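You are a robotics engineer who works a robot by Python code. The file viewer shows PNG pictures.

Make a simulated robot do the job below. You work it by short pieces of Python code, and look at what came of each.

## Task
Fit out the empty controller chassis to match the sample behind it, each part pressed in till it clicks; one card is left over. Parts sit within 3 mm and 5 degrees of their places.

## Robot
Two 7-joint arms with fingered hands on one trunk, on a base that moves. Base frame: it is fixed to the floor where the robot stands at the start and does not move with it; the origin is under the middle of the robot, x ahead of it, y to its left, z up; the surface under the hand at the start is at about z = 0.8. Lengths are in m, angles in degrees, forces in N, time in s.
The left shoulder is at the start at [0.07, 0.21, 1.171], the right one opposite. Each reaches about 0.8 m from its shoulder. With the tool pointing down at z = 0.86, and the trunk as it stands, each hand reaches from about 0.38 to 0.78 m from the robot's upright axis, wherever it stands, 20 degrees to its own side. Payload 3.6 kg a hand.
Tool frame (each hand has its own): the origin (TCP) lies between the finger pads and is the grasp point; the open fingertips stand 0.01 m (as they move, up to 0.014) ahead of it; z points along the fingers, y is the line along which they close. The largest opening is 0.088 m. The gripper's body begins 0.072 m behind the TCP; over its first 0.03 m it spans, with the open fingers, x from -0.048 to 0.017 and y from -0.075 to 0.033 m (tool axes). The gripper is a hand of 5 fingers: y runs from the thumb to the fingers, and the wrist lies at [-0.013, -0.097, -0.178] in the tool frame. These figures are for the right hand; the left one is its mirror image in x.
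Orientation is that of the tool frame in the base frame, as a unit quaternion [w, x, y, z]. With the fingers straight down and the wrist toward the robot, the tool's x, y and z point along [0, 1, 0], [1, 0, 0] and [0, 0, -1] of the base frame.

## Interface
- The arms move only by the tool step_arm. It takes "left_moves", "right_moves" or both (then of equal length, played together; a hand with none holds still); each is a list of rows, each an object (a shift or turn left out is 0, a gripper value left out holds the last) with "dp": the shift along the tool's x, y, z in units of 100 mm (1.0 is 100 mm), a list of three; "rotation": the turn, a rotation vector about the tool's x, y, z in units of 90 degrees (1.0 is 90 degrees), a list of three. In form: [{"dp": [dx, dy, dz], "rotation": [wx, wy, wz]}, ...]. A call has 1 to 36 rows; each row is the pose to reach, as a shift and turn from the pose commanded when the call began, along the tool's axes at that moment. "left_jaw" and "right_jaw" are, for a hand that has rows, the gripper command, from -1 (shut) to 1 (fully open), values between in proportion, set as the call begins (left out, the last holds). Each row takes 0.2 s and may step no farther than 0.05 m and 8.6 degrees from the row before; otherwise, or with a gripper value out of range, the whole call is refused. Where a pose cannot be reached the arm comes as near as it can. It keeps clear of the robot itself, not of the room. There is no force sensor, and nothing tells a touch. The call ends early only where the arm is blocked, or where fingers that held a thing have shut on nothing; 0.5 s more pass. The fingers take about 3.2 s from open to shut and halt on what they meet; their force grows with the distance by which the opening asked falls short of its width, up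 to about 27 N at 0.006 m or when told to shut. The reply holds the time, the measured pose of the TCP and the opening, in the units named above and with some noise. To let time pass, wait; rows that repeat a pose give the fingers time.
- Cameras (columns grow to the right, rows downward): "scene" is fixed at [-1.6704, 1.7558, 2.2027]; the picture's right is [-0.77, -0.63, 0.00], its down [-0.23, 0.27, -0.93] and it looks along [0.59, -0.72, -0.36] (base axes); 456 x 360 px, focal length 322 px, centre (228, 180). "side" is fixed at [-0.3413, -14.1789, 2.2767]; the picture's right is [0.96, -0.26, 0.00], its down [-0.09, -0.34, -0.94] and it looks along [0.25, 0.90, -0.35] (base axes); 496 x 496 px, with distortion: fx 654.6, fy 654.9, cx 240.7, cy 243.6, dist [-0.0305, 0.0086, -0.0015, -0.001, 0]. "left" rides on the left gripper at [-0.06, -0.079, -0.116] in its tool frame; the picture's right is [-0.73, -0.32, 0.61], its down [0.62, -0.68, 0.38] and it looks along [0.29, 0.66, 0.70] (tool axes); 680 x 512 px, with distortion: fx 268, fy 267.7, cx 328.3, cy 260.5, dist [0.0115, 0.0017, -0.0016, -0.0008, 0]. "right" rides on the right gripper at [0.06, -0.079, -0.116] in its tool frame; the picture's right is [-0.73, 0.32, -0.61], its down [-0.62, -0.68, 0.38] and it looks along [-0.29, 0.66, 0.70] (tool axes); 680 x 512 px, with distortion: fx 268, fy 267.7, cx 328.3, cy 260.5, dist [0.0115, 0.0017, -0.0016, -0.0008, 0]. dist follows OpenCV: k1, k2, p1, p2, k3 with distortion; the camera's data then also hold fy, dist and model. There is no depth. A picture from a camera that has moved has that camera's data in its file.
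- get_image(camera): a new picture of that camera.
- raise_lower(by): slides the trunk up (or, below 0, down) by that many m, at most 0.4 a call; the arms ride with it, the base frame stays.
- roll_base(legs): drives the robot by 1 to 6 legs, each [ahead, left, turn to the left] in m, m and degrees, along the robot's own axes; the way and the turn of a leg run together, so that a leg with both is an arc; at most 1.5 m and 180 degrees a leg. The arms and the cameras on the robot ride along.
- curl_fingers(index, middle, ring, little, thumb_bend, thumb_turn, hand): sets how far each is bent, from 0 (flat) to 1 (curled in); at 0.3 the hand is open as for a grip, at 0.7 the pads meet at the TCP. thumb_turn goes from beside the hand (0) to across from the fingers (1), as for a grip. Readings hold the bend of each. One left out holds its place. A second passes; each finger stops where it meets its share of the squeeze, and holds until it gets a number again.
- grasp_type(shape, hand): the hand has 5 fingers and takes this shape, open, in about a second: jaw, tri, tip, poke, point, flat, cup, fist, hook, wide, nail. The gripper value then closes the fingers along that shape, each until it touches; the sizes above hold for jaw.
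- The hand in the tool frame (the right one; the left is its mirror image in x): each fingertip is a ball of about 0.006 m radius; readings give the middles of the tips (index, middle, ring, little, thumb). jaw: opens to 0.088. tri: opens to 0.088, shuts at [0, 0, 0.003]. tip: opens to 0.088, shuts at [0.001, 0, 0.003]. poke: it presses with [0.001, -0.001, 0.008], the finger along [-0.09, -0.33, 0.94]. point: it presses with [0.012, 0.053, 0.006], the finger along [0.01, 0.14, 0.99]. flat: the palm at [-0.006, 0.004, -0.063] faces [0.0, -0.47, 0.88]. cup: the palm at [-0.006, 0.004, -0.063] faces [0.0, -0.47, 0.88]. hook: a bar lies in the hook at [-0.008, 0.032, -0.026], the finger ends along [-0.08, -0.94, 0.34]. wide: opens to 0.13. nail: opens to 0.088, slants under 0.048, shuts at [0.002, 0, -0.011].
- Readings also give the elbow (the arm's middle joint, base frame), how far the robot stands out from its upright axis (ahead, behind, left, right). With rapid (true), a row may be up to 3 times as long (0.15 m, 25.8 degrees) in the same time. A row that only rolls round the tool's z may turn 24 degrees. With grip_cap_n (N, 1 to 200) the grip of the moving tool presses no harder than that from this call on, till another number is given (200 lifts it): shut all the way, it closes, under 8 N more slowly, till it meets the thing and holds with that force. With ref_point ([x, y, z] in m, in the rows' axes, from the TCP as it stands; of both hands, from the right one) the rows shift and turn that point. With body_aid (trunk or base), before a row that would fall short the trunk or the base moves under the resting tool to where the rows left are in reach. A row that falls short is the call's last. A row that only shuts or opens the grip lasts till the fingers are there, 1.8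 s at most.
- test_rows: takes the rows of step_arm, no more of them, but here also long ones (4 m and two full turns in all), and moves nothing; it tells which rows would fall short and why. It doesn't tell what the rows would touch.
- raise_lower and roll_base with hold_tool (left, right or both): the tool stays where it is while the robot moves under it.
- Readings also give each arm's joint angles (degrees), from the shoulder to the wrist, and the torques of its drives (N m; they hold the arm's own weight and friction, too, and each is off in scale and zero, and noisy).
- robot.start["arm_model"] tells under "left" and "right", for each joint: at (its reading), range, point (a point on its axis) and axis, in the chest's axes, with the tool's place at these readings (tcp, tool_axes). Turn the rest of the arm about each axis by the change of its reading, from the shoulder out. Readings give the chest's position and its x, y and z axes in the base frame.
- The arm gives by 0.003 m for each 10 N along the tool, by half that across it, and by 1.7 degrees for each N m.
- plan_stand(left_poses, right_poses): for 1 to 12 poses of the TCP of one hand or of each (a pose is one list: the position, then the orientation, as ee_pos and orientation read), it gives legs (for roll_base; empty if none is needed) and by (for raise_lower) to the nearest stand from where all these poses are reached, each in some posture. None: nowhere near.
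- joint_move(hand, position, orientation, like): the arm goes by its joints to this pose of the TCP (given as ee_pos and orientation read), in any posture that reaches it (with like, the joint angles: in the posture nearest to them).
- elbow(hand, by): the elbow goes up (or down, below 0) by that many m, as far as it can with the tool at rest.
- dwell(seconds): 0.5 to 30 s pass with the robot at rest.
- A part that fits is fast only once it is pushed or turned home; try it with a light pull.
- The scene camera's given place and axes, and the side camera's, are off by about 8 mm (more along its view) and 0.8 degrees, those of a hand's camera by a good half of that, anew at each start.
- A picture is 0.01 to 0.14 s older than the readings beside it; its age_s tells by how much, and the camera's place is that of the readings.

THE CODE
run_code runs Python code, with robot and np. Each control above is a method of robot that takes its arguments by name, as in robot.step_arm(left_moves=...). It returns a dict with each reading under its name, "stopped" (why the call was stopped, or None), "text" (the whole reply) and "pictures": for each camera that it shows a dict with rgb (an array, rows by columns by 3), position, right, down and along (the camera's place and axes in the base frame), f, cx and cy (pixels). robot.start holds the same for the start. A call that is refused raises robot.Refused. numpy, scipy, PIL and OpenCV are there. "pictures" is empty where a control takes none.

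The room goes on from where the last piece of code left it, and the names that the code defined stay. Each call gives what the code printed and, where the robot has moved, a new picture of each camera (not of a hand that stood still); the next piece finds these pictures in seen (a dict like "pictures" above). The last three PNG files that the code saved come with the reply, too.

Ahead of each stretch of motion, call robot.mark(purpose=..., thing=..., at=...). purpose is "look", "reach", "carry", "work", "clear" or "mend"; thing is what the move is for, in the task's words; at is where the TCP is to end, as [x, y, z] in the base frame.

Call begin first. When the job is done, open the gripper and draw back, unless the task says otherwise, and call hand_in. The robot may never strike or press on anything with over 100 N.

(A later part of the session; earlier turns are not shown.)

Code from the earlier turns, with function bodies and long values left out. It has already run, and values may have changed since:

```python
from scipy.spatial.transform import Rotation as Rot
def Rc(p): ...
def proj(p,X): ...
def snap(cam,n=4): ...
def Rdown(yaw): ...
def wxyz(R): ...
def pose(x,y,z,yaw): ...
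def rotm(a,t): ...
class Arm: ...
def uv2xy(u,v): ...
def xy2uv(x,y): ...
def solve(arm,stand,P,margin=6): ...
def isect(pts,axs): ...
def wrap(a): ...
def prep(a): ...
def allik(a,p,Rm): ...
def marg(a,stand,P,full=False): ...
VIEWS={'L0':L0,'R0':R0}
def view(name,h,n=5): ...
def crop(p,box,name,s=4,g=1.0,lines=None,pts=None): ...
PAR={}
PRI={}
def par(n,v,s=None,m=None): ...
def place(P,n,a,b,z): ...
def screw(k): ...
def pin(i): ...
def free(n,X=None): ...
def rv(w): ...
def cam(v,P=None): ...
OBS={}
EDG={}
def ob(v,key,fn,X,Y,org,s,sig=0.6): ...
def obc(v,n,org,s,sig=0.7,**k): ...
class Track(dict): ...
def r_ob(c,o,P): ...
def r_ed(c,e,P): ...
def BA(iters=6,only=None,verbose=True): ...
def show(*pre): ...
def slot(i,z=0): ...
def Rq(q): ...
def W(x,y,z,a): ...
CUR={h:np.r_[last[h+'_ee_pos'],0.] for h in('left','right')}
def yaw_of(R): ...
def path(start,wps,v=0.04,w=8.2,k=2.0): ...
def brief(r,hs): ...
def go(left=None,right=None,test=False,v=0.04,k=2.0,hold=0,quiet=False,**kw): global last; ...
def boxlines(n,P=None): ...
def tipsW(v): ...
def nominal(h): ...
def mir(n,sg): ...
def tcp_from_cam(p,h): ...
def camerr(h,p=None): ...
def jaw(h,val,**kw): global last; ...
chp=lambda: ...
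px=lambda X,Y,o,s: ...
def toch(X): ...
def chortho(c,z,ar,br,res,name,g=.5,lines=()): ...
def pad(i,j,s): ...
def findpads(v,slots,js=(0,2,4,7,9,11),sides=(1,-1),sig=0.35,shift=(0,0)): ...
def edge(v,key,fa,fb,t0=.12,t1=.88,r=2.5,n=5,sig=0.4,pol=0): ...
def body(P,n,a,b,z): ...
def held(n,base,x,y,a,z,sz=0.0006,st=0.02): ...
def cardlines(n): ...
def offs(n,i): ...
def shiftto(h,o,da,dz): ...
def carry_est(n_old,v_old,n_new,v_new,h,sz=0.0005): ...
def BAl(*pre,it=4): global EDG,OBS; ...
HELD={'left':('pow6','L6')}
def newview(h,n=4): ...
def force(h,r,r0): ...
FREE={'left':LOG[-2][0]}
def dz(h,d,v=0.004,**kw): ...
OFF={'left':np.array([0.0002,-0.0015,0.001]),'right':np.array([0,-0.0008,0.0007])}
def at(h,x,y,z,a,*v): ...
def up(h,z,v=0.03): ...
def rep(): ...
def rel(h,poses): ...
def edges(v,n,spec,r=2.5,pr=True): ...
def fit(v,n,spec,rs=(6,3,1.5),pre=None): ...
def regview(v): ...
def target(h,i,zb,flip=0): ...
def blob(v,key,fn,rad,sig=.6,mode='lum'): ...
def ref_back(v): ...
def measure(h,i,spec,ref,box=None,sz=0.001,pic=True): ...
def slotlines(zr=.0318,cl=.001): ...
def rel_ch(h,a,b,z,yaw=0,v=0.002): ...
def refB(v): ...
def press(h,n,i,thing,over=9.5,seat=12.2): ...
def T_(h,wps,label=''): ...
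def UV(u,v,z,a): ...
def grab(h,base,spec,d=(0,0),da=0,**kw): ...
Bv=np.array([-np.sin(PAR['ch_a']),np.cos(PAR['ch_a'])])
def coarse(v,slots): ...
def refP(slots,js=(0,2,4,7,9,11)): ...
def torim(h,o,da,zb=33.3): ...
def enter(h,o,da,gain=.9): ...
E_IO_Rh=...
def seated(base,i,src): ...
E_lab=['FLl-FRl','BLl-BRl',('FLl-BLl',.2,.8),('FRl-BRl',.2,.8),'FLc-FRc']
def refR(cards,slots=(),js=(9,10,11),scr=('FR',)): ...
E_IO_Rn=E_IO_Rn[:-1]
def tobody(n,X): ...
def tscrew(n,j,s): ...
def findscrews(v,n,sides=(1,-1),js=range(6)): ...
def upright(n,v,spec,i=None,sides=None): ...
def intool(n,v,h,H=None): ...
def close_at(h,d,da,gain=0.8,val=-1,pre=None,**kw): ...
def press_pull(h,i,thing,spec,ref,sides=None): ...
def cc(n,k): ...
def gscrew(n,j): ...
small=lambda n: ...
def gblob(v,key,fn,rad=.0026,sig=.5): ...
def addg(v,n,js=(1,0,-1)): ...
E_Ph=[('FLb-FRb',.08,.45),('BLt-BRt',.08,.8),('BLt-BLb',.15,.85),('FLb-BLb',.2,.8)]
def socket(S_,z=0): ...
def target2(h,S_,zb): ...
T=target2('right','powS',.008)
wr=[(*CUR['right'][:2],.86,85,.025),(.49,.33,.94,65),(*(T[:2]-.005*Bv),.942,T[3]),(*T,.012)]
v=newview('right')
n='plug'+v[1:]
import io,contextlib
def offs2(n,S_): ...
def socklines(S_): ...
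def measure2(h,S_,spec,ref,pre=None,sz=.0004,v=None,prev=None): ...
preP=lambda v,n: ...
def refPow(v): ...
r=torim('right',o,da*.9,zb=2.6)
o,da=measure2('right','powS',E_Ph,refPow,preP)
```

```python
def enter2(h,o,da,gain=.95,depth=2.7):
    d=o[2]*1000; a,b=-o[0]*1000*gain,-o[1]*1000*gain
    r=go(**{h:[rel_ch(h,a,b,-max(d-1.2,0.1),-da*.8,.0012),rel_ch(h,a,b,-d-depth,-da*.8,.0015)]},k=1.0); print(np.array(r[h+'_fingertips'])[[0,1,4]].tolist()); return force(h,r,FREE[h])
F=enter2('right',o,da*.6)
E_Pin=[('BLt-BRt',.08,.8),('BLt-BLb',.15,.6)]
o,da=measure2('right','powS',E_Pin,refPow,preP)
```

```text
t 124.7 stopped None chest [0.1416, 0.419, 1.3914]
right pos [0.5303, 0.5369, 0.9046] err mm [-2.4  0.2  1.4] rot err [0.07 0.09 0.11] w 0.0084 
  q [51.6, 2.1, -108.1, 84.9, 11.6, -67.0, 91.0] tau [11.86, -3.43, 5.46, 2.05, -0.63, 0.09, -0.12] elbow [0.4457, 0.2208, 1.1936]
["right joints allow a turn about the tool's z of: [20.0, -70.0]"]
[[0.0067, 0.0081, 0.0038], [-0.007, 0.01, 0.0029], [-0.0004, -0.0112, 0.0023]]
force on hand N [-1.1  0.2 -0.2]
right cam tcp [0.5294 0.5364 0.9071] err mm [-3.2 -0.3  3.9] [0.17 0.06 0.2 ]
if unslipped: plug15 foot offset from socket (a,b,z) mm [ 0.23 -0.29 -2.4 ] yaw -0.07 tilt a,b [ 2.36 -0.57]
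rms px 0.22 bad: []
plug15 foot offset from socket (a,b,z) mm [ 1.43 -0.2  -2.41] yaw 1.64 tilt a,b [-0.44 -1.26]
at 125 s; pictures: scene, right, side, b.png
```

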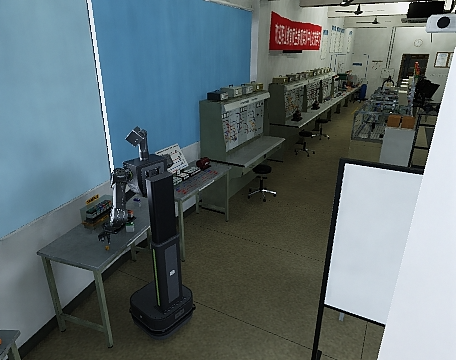

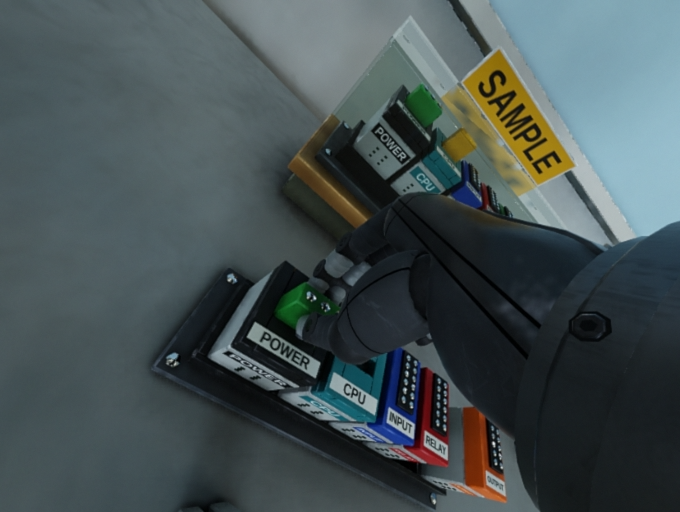

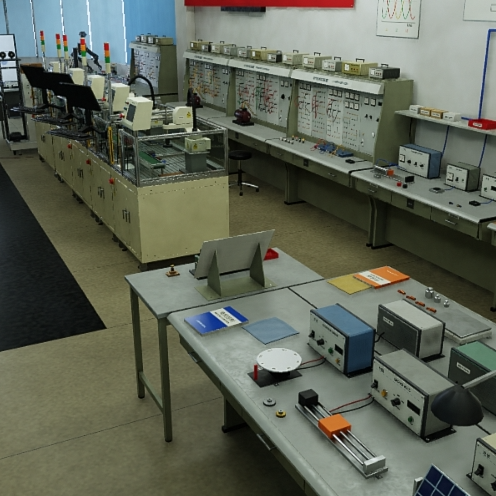

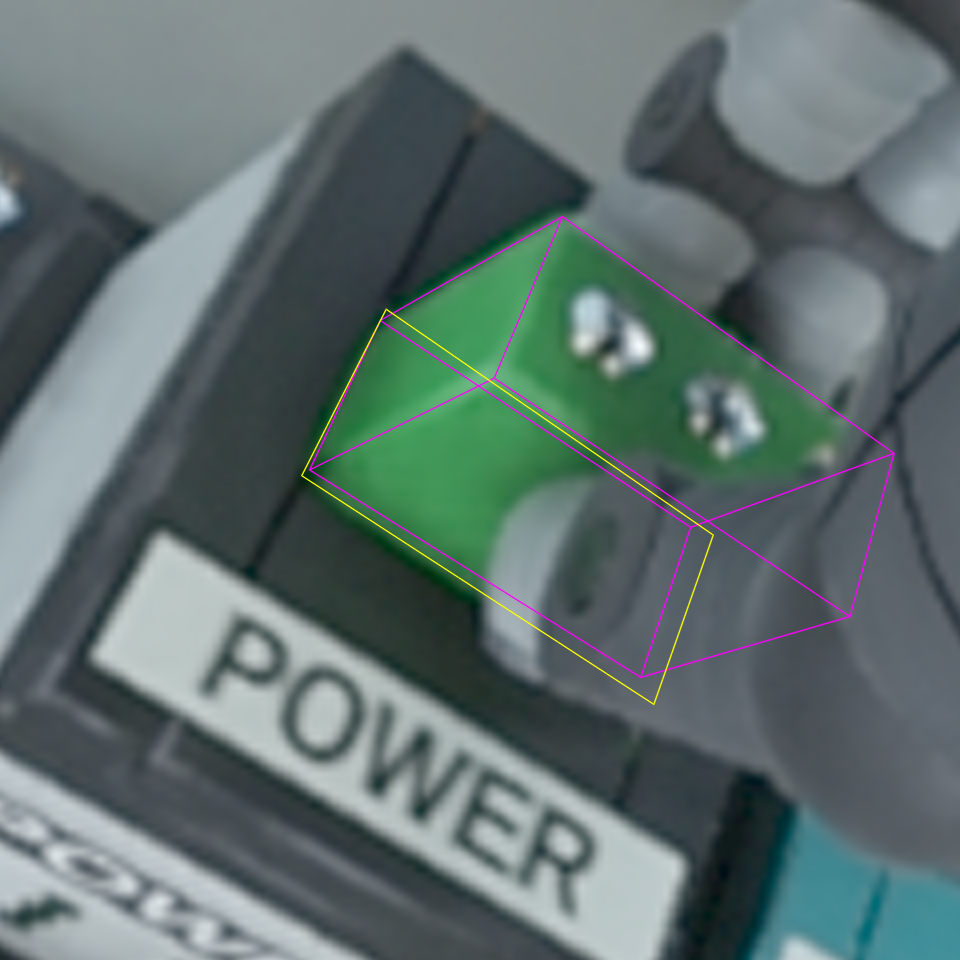

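```python
def seatfit(h,S_,spec,pre=None,z0=-.007):
    n,v=HELD[h]; X=socket(S_)
    for k in list(EDG):
        if k[0]==v and k[1].startswith('e'+n): del EDG[k]
    for k,m,s in(('_x',X[0],.0005),('_y',X[1],.0005),('_a',PAR[S_+'_a'],.03),('_ta',0,.005),('_tb',0,.005),('_z',X[2]-PAR['zt']+z0,.005)): par(n+k,m,s)
    with contextlib.redirect_stdout(io.StringIO()): fit(v,n,spec,rs=(4,2,1.5),pre=(lambda:pre(v,n)) if pre else None)
    crop(cam(v),(235,255,355,375) if h=='right' else (295,255,415,375),'b.png',8,.5,boxlines(n)+socklines(S_))
    return offs2(n,S_)
robot.mark(purpose='work',thing='green plug',at=[0.530,0.535,0.901])
r=go(right=[rel_ch('right',-.6,0,-4,0,.003),rel_ch('right',-.6,0,-11.5,0,.003)],k=1.0); force('right',r,FREE['right']); print(r['right_fingertips'])
measure2('right','powS',E_Pin,refPow,preP,sz=.002); o,da=seatfit('right','powS',E_Pin,preP); intool(*HELD['right'],'right',PAR['Hplug'])
```

```text
t 126.2 stopped None chest [0.1407, 0.4159, 1.3904]
right pos [0.5303, 0.5357, 0.8994] err mm [-1.8 -0.8  7.7] rot err [ 0.37 -0.27  0.11] w 0.0091 
  q [50.6, 1.5, -108.2, 83.1, 10.7, -66.0, 91.1] tau [6.38, -2.47, 1.57, 0.91, 0.29, 0.57, -0.11] elbow [0.4401, 0.2219, 1.192]
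["right joints allow a turn about the tool's z of: [40.0, -70.0]"]
force on hand N [-0.5 -3.1 14.1]
[[0.0067, 0.0081, 0.0038], [-0.0069, 0.0088, 0.0035], [-0.0211, -0.0032, -0.0555], [-0.0309, -0.0051, -0.0587], [-0.0008, -0.0118, 0.0023]]
right cam tcp [0.53   0.5354 0.8993] err mm [-2.1 -1.   7.6] [ 0.42 -0.36  0.06]
if unslipped: plug16 foot offset from socket (a,b,z) mm [ 1.47  0.43 -8.79] yaw 1.57 tilt a,b [-0.89 -1.3 ]
rms px 0.24 bad: [(('R16', 'sFL'), [-0.5, 1.4])]
plug16 foot offset from socket (a,b,z) mm [ 1.72 -0.22 -8.28] yaw 2.7 tilt a,b [-2.13 -0.72]
plug16 foot offset from socket (a,b,z) mm [-0.01  0.12 -6.93] yaw 1.83 tilt a,b [-0.08 -0.03]
plug16 top centre in tool mm [-0.6 -1.6 -7.4] yaw 3.66
at 126 s; pictures: scene, right, side, b.png
```

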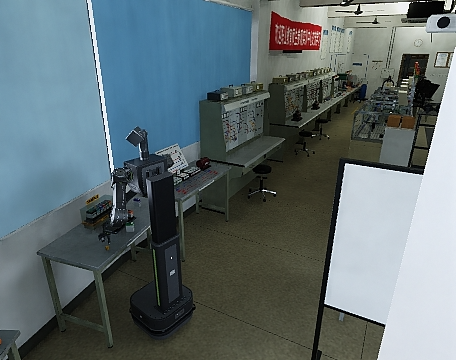

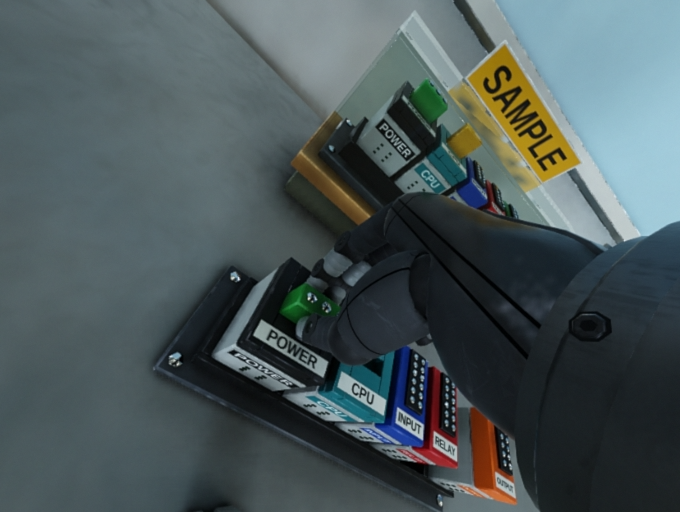

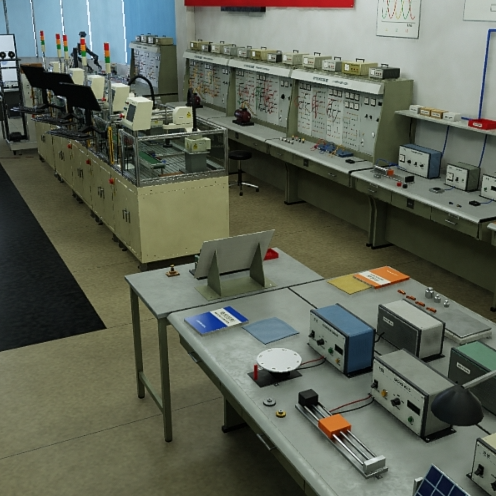

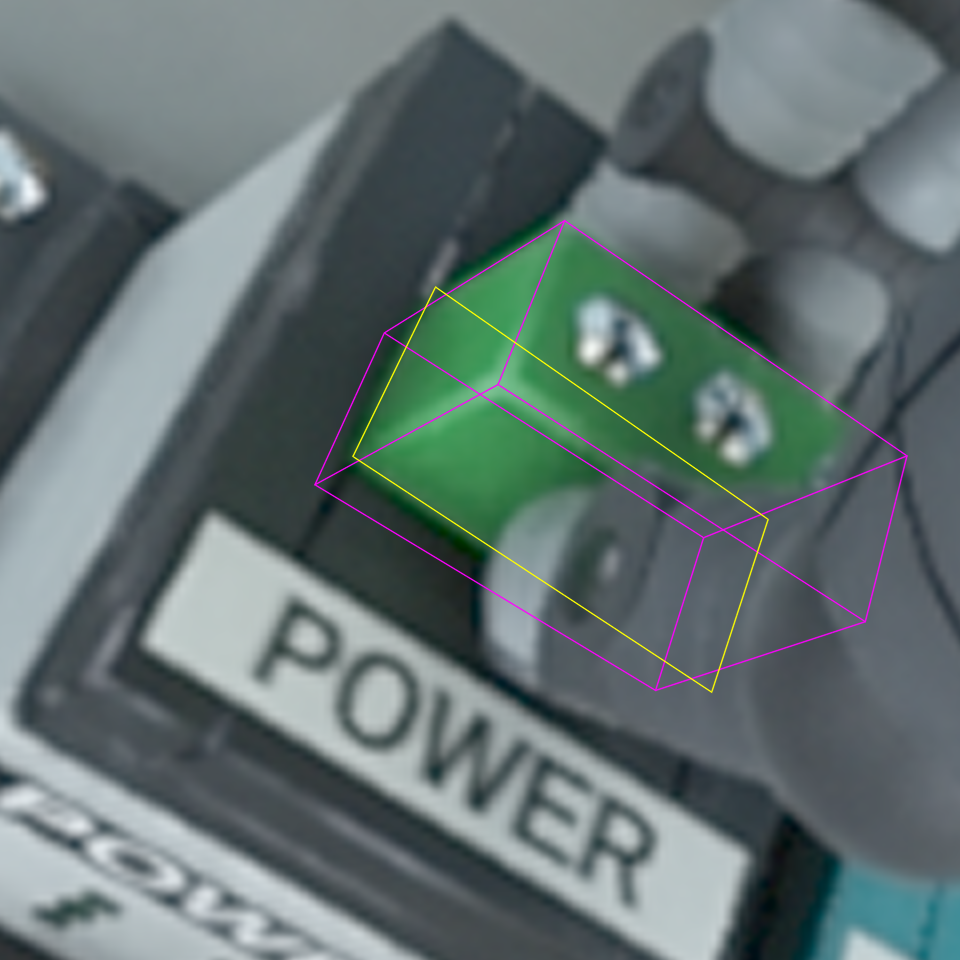

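```python
r=dz('right',0.0085,v=0.003)
measure2('right','powS',E_Pin,refPow,preP,sz=.002); o,da=seatfit('right','powS',E_Pin,preP); intool(*HELD['right'],'right',PAR['Hplug'])
```

```text
t 127.2 stopped None chest [0.1424, 0.4189, 1.39]
right pos [0.53, 0.5348, 0.901] err mm [-2.1 -1.7  0.8] rot err [ 0.19 -0.13  0.11] w 0.0088 
  q [50.8, 1.8, -108.0, 84.0, 10.9, -66.6, 90.9] tau [12.53, -5.4, 6.47, 2.98, -0.75, 0.36, -0.07] elbow [0.4402, 0.2245, 1.1911]
["right joints allow a turn about the tool's z of: [20.0, -70.0]"]
  tips [[0.0067, 0.0081, 0.0038], [-0.0069, 0.0097, 0.0027], [-0.0008, -0.0118, 0.0023]]
force on hand N [-0.2 -0.8 -3.5]
right cam tcp [0.5293 0.5362 0.9019] err mm [-2.9 -0.3  1.7] [ 0.25 -0.02  0.11]
if unslipped: plug17 foot offset from socket (a,b,z) mm [-0.36  0.08 -5.44] yaw 1.9 tilt a,b [0.28 0.  ]
rms px 0.31 bad: [(('R17', 'sFL'), [-0.3, 1.3]), (('R17', 'eplug17BLt-BRt'), [0.4, -1.3, -0.2, -0.3, 0.7])]
plug17 foot offset from socket (a,b,z) mm [ 0.39  0.29 -6.38] yaw -0.54 tilt a,b [-2.29 -0.32]
plug17 foot offset from socket (a,b,z) mm [-0.02  0.09 -6.94] yaw -0.4 tilt a,b [-0.09 -0.08]
plug17 top centre in tool mm [-0.6 -1.4 -5.9] yaw 1.37
at 127 s; pictures: scene, side, b.png
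```

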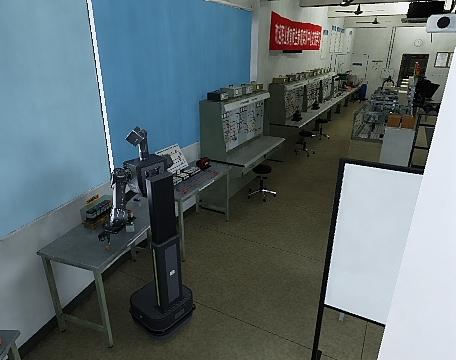

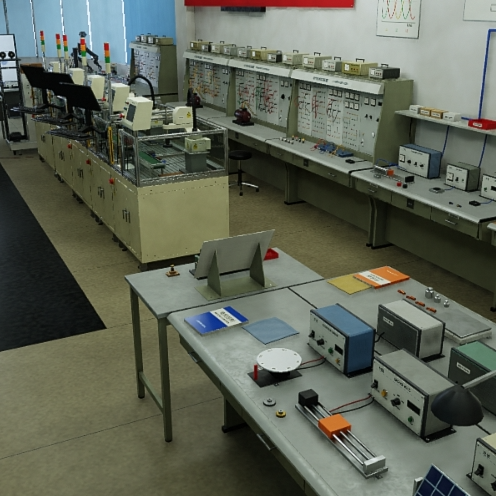

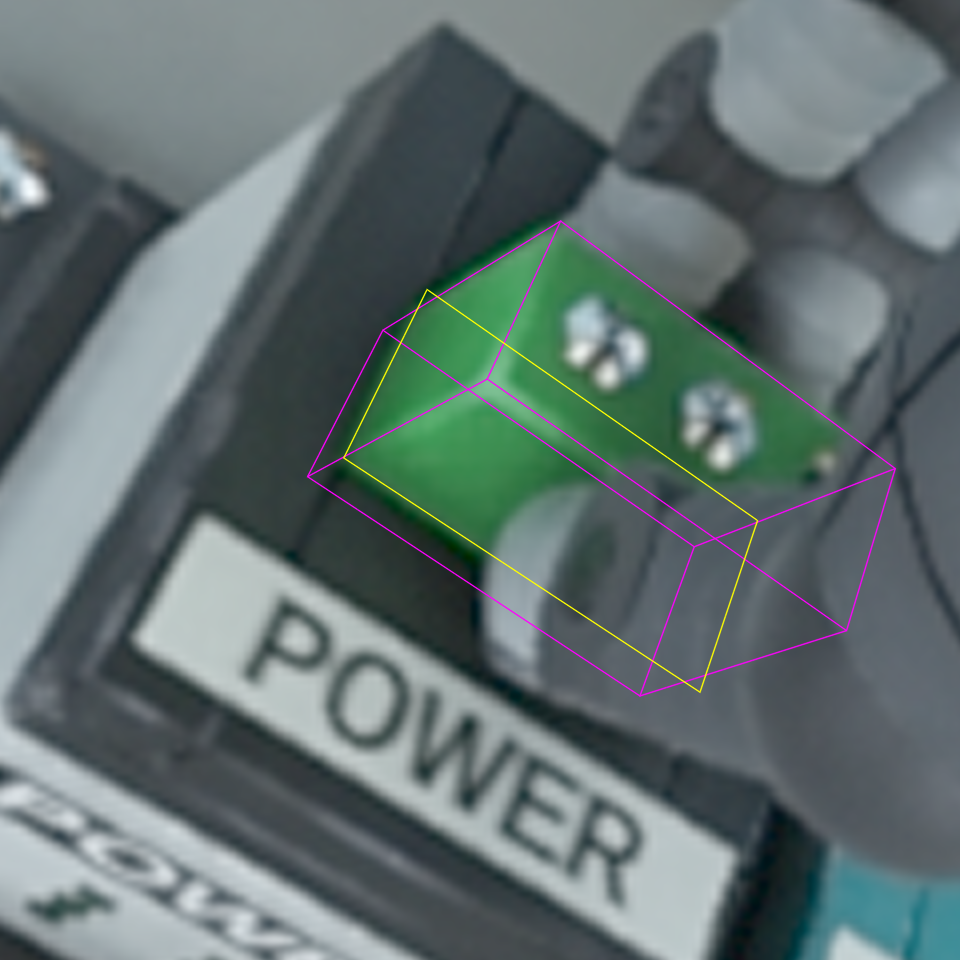

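```python
r=dz('right',0.0018,v=0.002)
measure2('right','powS',E_Pin,refPow,preP,sz=.002); o,da=seatfit('right','powS',E_Pin,preP); intool(*HELD['right'],'right',PAR['Hplug'])
```

```text
t 127.8 stopped None chest [0.1427, 0.4193, 1.3901]
right pos [0.5301, 0.5345, 0.9015] err mm [-2.  -2.  -0.5] rot err [ 0.09 -0.07  0.11] w 0.0087 
  q [50.8, 2.0, -107.9, 84.2, 10.9, -66.7, 90.8] tau [14.42, -4.74, 7.66, 3.42, -1.18, 0.17, -0.08] elbow [0.4402, 0.2245, 1.1911]
["right joints allow a turn about the tool's z of: [20.0, -70.0]"]
  tips [[0.0067, 0.0081, 0.0038], [-0.0069, 0.0097, 0.0027], [-0.0008, -0.0118, 0.0023]]
force on hand N [-0.7  0.6 -8.3]
right cam tcp [0.5306 0.536  0.9009] err mm [-1.5 -0.5 -1.1] [ 0.22 -0.03  0.14]
if unslipped: plug18 foot offset from socket (a,b,z) mm [ 0.   -0.2  -6.51] yaw -0.39 tilt a,b [-0.07 -0.07]
rms px 0.26 bad: []
plug18 foot offset from socket (a,b,z) mm [ 1.48 -0.3  -6.95] yaw -0.22 tilt a,b [-3.71  0.5 ]
plug18 foot offset from socket (a,b,z) mm [ 0.01  0.1  -6.79] yaw 0.22 tilt a,b [-0.1  -0.03]
plug18 top centre in tool mm [-0.3 -1.4 -5.6] yaw 1.97
at 128 s; pictures: scene, side, b.png
```

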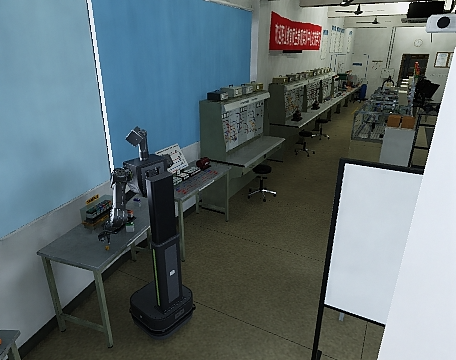

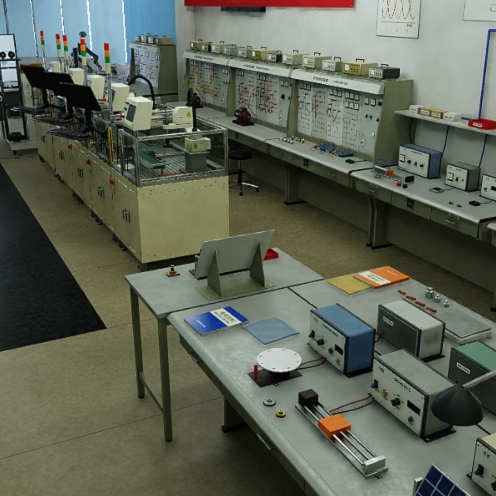

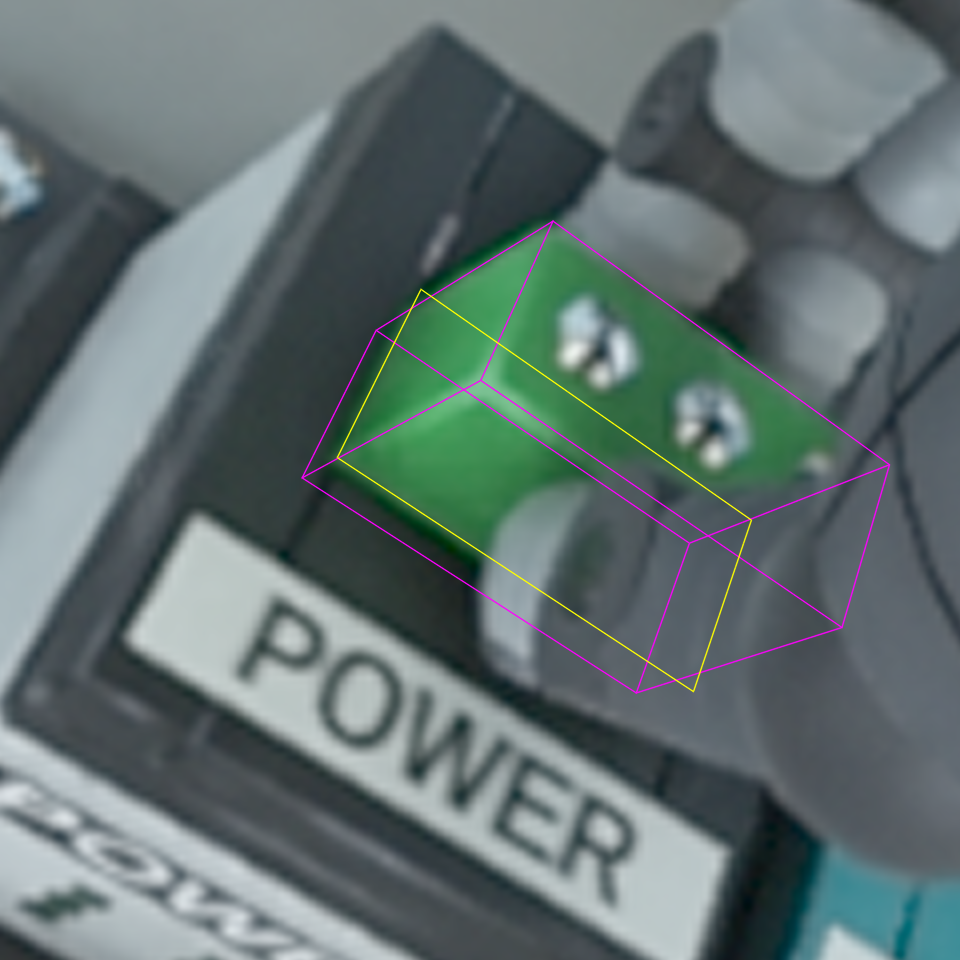

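```python
gx,gy,ga=PAR['green_x'],PAR['green_y'],np.degrees(PAR['green_a'])
OFF['right']=np.array([-.0015,0,.0015])
wr=[up('right',.936,.018),at('right',gx,gy,.93,ga,.02),at('right',gx,gy,.8665,ga,.018)]
go(right=wr,test=True)
robot.mark(purpose='clear',thing='green plug',at=[0.53,0.535,0.936])
r=jaw('right',-0.15)
robot.mark(purpose='reach',thing='ANALOGUE card',at=[gx,gy,0.8665])
r=go(right=wr,right_jaw=1,grip_cap_n=200)
v=newview('right')
E_IO_R=['FLb-FRb','FLb-BLb',('BLc-BLb',.28,.88),'FLc-BLc',('FLc-FRc',.08,.45),('BLl-BRl',.1,.6),('FLl-FRl',.1,.5),('FLl-BLl',.2,.8)]
fit(v,'green',E_IO_R,rs=(5,2,1.5)); d,da=intool('green',v,'right')
crop(cam(v),(150,220,380,450),'b.png',4,.7,cardlines('green'))
```

```text
14 every row is in reach
right fingertips at the last pose, as now bent (base frame): [[0.432, 0.468, 0.863], [0.441, 0.459, 0.863], [0.44, 0.44, 0.921], [0.445, 0.431, 0.925], [0.42, 0.449, 0.864]]
t 129.7 stopped None chest [0.1424, 0.4193, 1.3903]
right pos [0.5308, 0.5354, 0.9038] err mm [-1.3 -1.1  1.8] rot err [ 0.19 -0.13  0.02] w 0.0382 
  q [51.0, 2.1, -107.7, 84.5, 11.0, -66.8, 90.7] tau [11.02, -3.98, 5.05, 2.74, -0.44, 0.1, -0.12] elbow [0.4448, 0.2232, 1.1908]
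["right joints allow a turn about the tool's z of: [20.0, -70.0]"]
  tips [[0.0066, 0.0253, 0.003], [-0.0072, 0.0236, 0.0032], [-0.021, -0.0054, -0.0469], [-0.0306, -0.0048, -0.0533], [0.0009, -0.0257, 0.0021]] [0.53, 0.53, 0.96, 0.97, 0.52, 1.0]
t 133.0 stopped None chest [0.1421, 0.4187, 1.3897]
right pos [0.4289, 0.4561, 0.8677] err mm [-1.4 -1.1  2.7] rot err [-0.26 -0.01 -0.03] w 0.084 
  q [50.1, 17.3, -121.5, 103.3, -3.6, -58.6, 88.5] tau [8.76, -2.28, 4.24, 3.12, -0.46, 0.17, -0.09] elbow [0.4295, 0.1368, 1.1887]
["right joints allow a turn about the tool's z of: [30.0, -70.0]"]
right cam tcp [0.4283 0.4564 0.8688] err mm [-2.  -0.8  3.8] [-0.25  0.12 -0.09]
rms px 0.13 bad: []
rms px 0.13 bad: []
rms px 0.13 bad: []
green top centre in tool mm [ 1.  -0.4 -7.7] yaw 0.83
at 133 s; pictures: scene, right, side, b.png
```

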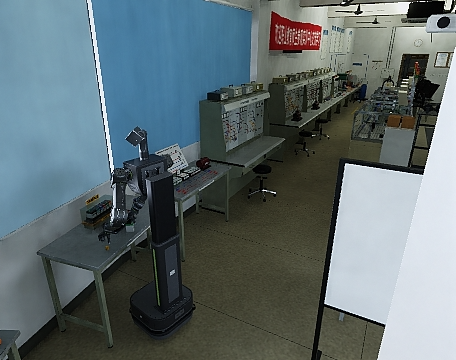

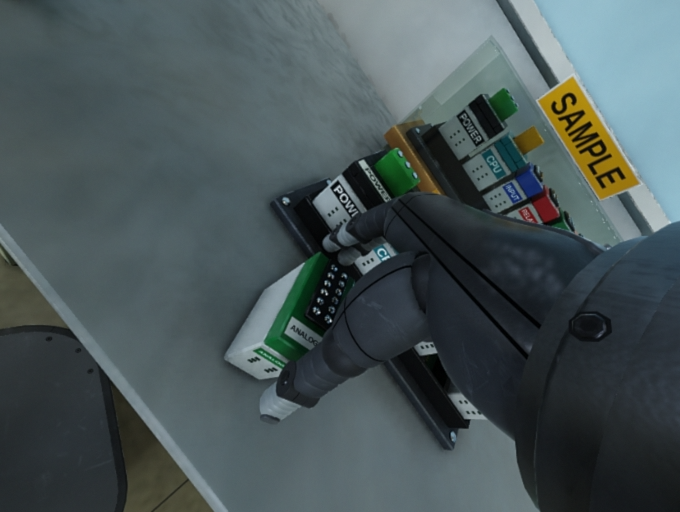

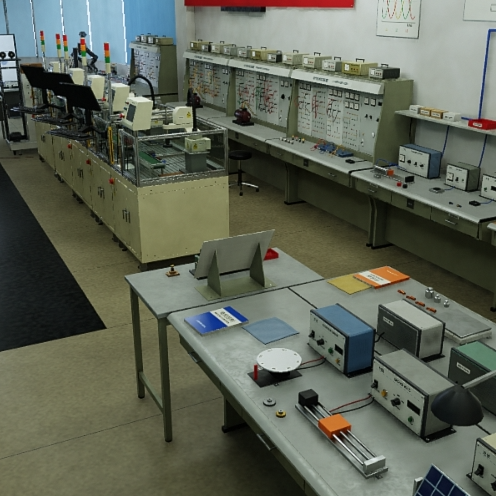

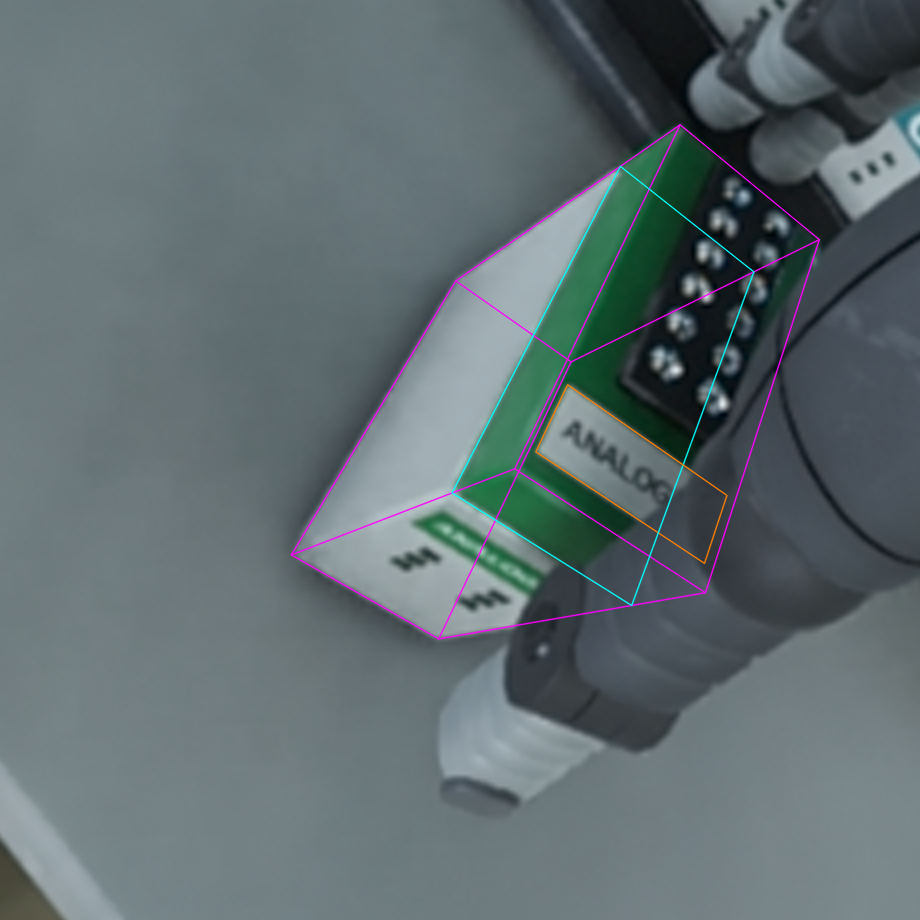

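```python
r=grab('right','green',E_IO_Rh)
T=target('right',5,.043); print(T)
wr=[(*CUR['right'][:2],.895,39,.03),(.475,.43,.972,27),(*T[:2],.972,T[3],.03),(*T[:2],.94,T[3],.02),(*T,.015)]
go(right=wr,test=True)
robot.mark(purpose='carry',thing='ANALOGUE card',at=[T[0],T[1],0.879])
r=go(right=wr); FREE['right']=r
ref=refR(['cpuS','blueS','redS'])
o,da=measure('right',5,E_IO_Rn,ref,sz=.0007)
crop(cam(HELD['right'][1]),(130,220,380,470),'b.png',4,.55,cardlines(HELD['right'][0])+cardlines('redS')+slotlines()[16:20],chp())
```

```text
t 135.4 stopped None chest [0.1423, 0.4187, 1.3897]
right pos [0.4296, 0.4574, 0.8679] err mm [-0.7  0.2  2.9] rot err [-0.15 -0.06 -0.03] w 0.058 
  q [50.0, 17.2, -121.5, 103.1, -3.7, -58.6, 88.6] tau [8.84, -2.14, 4.14, 3.48, -0.39, 0.13, -0.12] elbow [0.4297, 0.1367, 1.1862]
["right joints allow a turn about the tool's z of: [30.0, -70.0]"]
  tips [[0.0073, 0.0264, 0.0028], [-0.0082, 0.0265, 0.0036], [-0.0197, -0.0058, -0.0525], [-0.0303, -0.0063, -0.0559], [0.0007, -0.0382, 0.0037]] [0.51, 0.51, 0.99, 1.0, 0.37, 0.99]
right cam tcp [0.4274 0.4565 0.8678] err mm [-2.9 -0.7  2.8] [-0.29  0.04 -0.16]
rms px 1.76 bad: [(('R20', 'egreen20FLb-FRb'), [-3.6, 0.9, -2.4]), (('R20', 'egreen20FLb-BLb'), [-0.4, -0.7, -1.0, -1.1, -1.4]), (('R20', 'egreen20FLc-BLc'), [-0.3, -0.6, -1.0, -1.5, -1.6]), (('R20', 'egreen20FLc-FRc'), [-2.2, -2.2, -2.0]), (('R20', 'egreen20BLl-BRl'), [3.7, 3.9, 3.8, 0.1, -0.2]), (('R20', 'egreen20FRb-FRc'), [0.1, 0.7, 4.3])]
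rms px 0.83 bad: [(('R20', 'egreen20FLb-FRb'), [-1.7, 0.2]), (('R20', 'egreen20FLb-BLb'), [0.1, -0.4, -0.6, -1.0, -1.4]), (('R20', 'egreen20BLc-BLb'), [-1.0, -1.0, -1.2, -1.2, -1.3]), (('R20', 'egreen20FLc-BLc'), [0.1, -0.5, -0.9, -1.4, -1.9])]
rms px 0.72 bad: [(('R20', 'egreen20FLb-BLb'), [0.4, -0.2, -0.6, -1.1, -1.5]), (('R20', 'egreen20FLc-BLc'), [-0.0, -0.7, -1.2, -1.8])]
green20 top centre in tool mm [-0.5  1.7 -7.3] yaw -2.66
[ 0.5880803   0.37529034  0.91064024 22.68844236]
14 every row is in reach
right fingertips at the last pose, as now bent (base frame): [[0.609, 0.393, 0.908], [0.615, 0.379, 0.908], [0.589, 0.355, 0.963], [0.592, 0.346, 0.967], [0.552, 0.361, 0.907]]
t 139.3 stopped None chest [0.1431, 0.417, 1.3896]
right pos [0.589, 0.3764, 0.9131] err mm [0.9 1.1 2.5] rot err [-0.32 -0.06  0.15] w 0.0581 
  q [60.6, 28.1, -111.5, 97.8, 12.5, -50.5, 85.0] tau [12.21, -1.17, 5.97, 2.37, -0.49, 0.11, -0.09] elbow [0.4534, 0.0844, 1.2421]
["right joints allow a turn about the tool's z of: [40.0, -60.0]"]
right cam tcp [0.5879 0.3752 0.9124] err mm [-0.2 -0.1  1.8] [-0.22 -0.01  0.12]
if unslipped: green21 bottom offset from slot (a,b,z) mm [ 2.32 -0.11 43.49] yaw 0.26 tilt a,b [ 0.5  -0.54]
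rms px 0.3 bad: [(('R21', 'egreen21FLb-FRb'), [-1.9, 0.6, 0.4])]
green21 bottom offset from slot (a,b,z) mm [ 2.35 -1.8  43.38] yaw -0.13 tilt a,b [0.63 1.8 ]
at 139 s; pictures: scene, right, side, b.png
```

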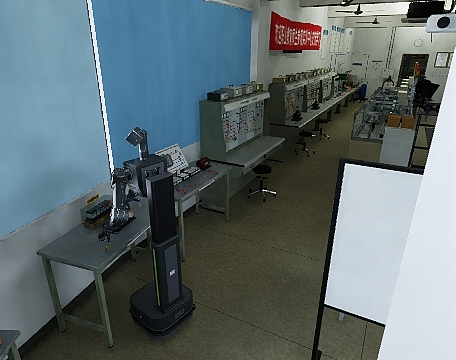

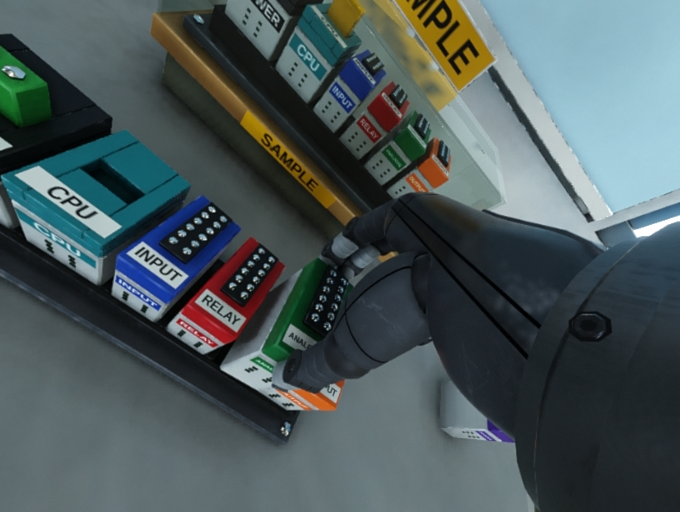

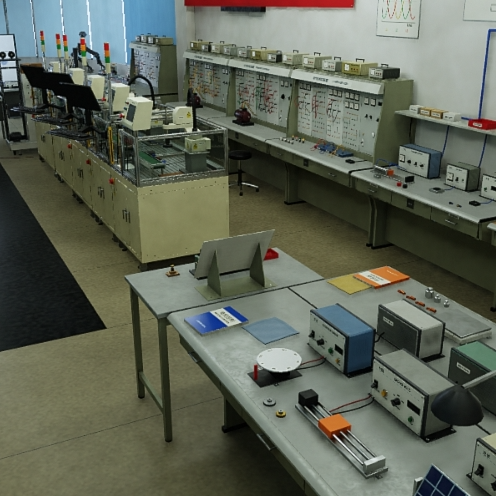

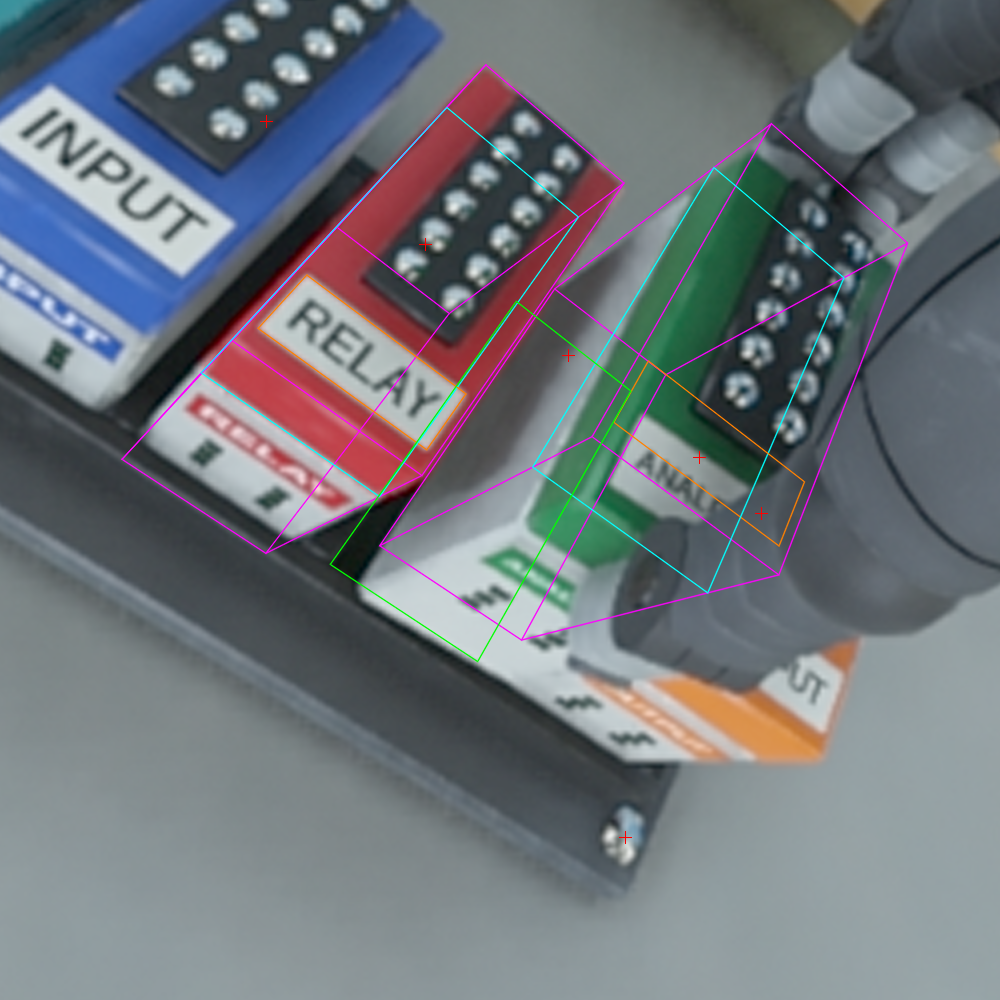

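```python
def reinit(n,v,**k):
    for kk in list(EDG):
        if kk[0]==v and kk[1].startswith('e'+n): del EDG[kk]
    for a,b in k.items(): PAR[n+'_'+a]=b; PRI[n+'_'+a]=(b,PRI[n+'_'+a][1])
g=PAR['green_a']; reinit('green20','R20',x=PAR['green_x']-.0055*np.cos(g),y=PAR['green_y']-.0055*np.sin(g),a=g,ta=0,tb=0,z=0)
for i in range(3): PAR[f'R20_t{i}']=PAR[f'R19_t{i}']+VIEWS['R19']['position'][i]-VIEWS['R20']['position'][i]; PRI[f'R20_t{i}']=(PAR[f'R20_t{i}'],.0005); PAR[f'R20_r{i}']=0
fit('R20','green20',E_IO_Rh[:-1],rs=(5,2,1.5)); intool('green20','R20','right')
def remeasure(h,i,n0,v0,spec,sz=.0007,pre=None):
    n,v=HELD[h]; ca,cb=cam(v0),cam(v); T=lambda X:(Rc(ca)@(X-ca['position']))@Rc(cb)+cb['position']
    O=T(body(PAR,n0,0,0,0)); A=T(body(PAR,n0,1,0,0))-O; a=np.arctan2(A[1],A[0]); reinit(n,v)
    held(n,n0,O[0],O[1],np.degrees(a),O[2]-PAR['zt'],sz); offs(n,i); fit(v,n,spec,rs=(4,2,1.5),pre=pre); return offs(n,i)
E_G=[('FLb-FRb',.1,.8),'FLc-BLc',('FLc-FRc',.1,.3),('BLl-BRl',.1,.55),('FLl-FRl',.1,.35),('FLl-BLl',.2,.8),('FLc-FLb',.15,.85)]
o,da=remeasure('right',5,'green20','R20',E_G)
crop(cam('R20'),(150,220,380,450),'a.png',3,.7,cardlines('green20'))
crop(cam('R21'),(130,220,380,470),'b.png',4,.55,cardlines('green21')+slotlines()[16:20],chp())
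```

```text
rms px 1.77 bad: [(('R20', 'egreen20FLc-FRc'), [-0.1, 7.7, -0.1, -0.1, -0.0]), (('R20', 'egreen20FLl-FRl'), [-0.2, -0.2, -0.2, -0.7, 8.1])]
rms px 0.29 bad: [(('R20', 'egreen20FLl-FRl'), [-0.0, 0.1, -0.1, -1.6])]
rms px 0.25 bad: [(('R20', 'egreen20FLl-FRl'), [0.0, 0.0, -0.1, -1.4])]
green20 top centre in tool mm [ 0.8 -4.5 -8.5] yaw -0.02
green21 bottom offset from slot (a,b,z) mm [-4.76  0.29 44.77] yaw 2.91 tilt a,b [0. 0.]
rms px 0.16 bad: []
rms px 0.23 bad: [(('R21', 'egreen21FLl-FRl'), [0.2, 0.1, 0.0, -0.1, -1.8])]
rms px 0.16 bad: []
green21 bottom offset from slot (a,b,z) mm [-5.38  0.48 45.12] yaw 2.61 tilt a,b [ 1.38 -0.62]
at 139 s; pictures: a.png, b.png
```

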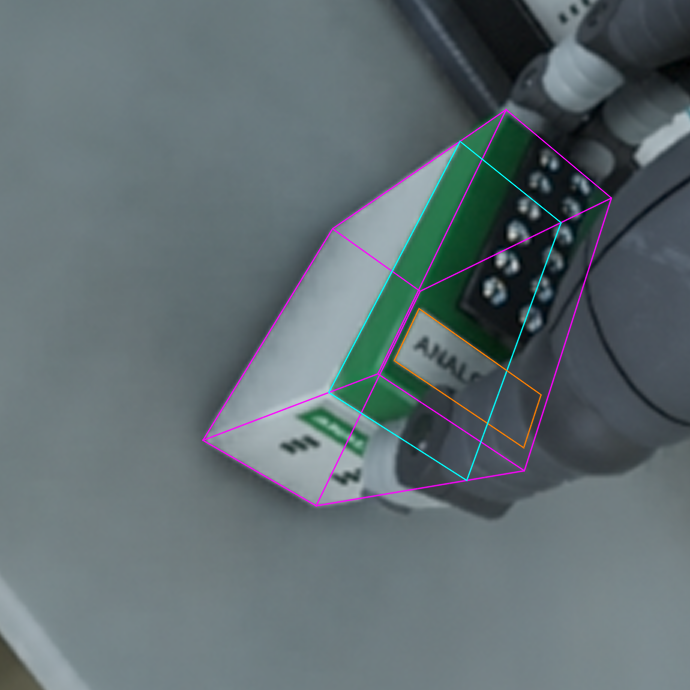

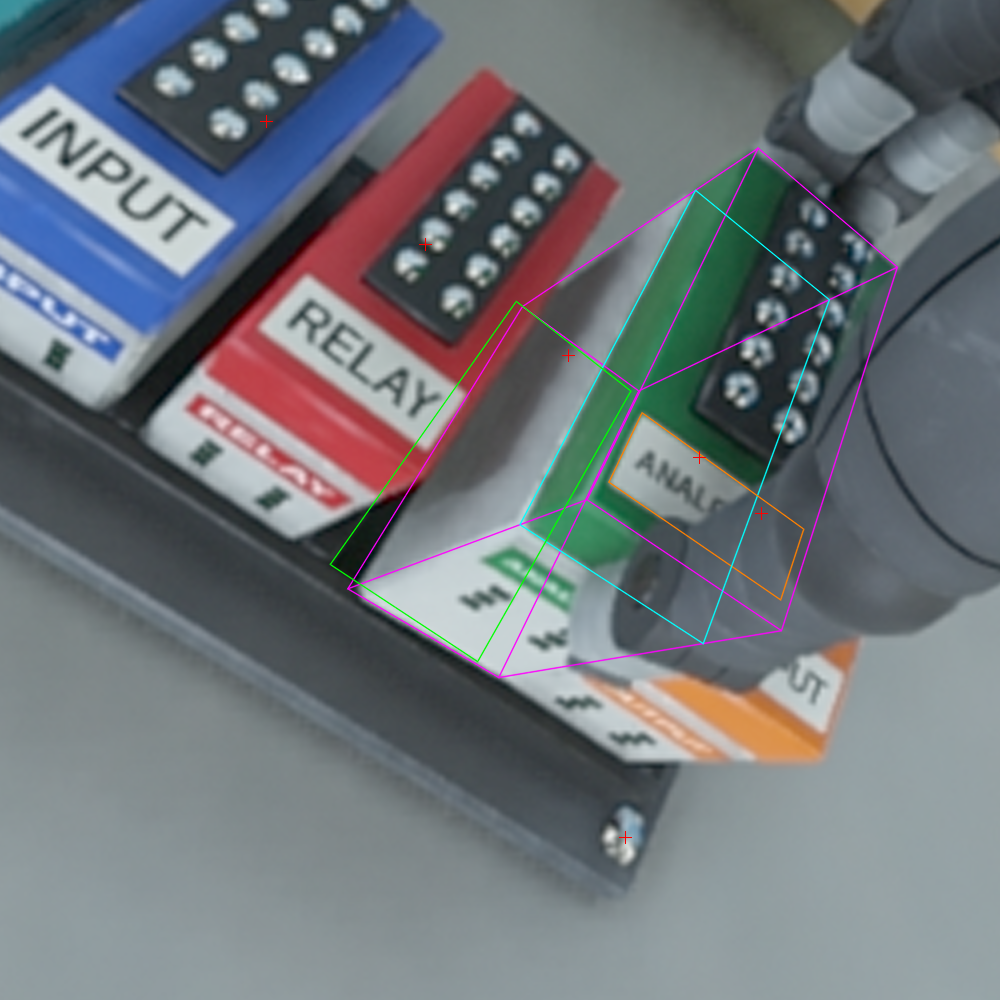

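```python
E_G=[('FLb-FRb',.1,.8),'FLc-BLc',('FLc-FRc',.1,.3),('BLl-BRl',.1,.55),('FLl-FRl',.1,.3),('FLl-BLl',.2,.8)]
o,da=remeasure('right',5,'green20','R20',E_G+[('FLb-BLb',.04,.17),('BLc-BLb',.15,.4)])
crop(cam('R21'),(200,290,320,410),'a.png',8,.55,cardlines('green21')+slotlines()[16:20],chp())
r=torim('right',o,da,zb=33.8)
o,da=measure('right',5,E_G+[('FLb-BLb',.03,.1)],ref,sz=.0005)
crop(cam(HELD['right'][1]),(200,290,320,410),'b.png',8,.55,cardlines(HELD['right'][0])+slotlines()[16:20],chp())
```

```text
green21 bottom offset from slot (a,b,z) mm [-4.76  0.29 44.76] yaw 2.91 tilt a,b [0. 0.]
rms px 0.16 bad: []
rms px 0.16 bad: []
rms px 0.16 bad: []
green21 bottom offset from slot (a,b,z) mm [-5.29 -0.68 44.94] yaw 3.13 tilt a,b [1.48 0.28]
t 140.6 stopped None chest [0.1431, 0.4171, 1.3896]
right pos [0.5917, 0.3786, 0.9015] err mm [-1.1  0.9  2. ] rot err [ 0.2   0.28 -0.02] w 0.0581 
  q [58.4, 26.7, -110.2, 95.0, 11.6, -51.4, 87.2] tau [12.32, -0.31, 5.55, 2.49, -0.51, 0.15, -0.07] elbow [0.4452, 0.0902, 1.2308]
["right joints allow a turn about the tool's z of: [130.0, -150.0]"]
right cam tcp [0.5912 0.3772 0.9022] err mm [-1.6 -0.5  2.7] [0.2  0.25 0.01]
if unslipped: green22 bottom offset from slot (a,b,z) mm [-1.53  1.58 34.21] yaw -0.12 tilt a,b [ 1.56 -0.24]
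rms px 0.12 bad: []
green22 bottom offset from slot (a,b,z) mm [-1.55  1.47 34.31] yaw -0.2 tilt a,b [ 1.53 -0.15]
at 141 s; pictures: scene, right, side, a.png, b.png
```

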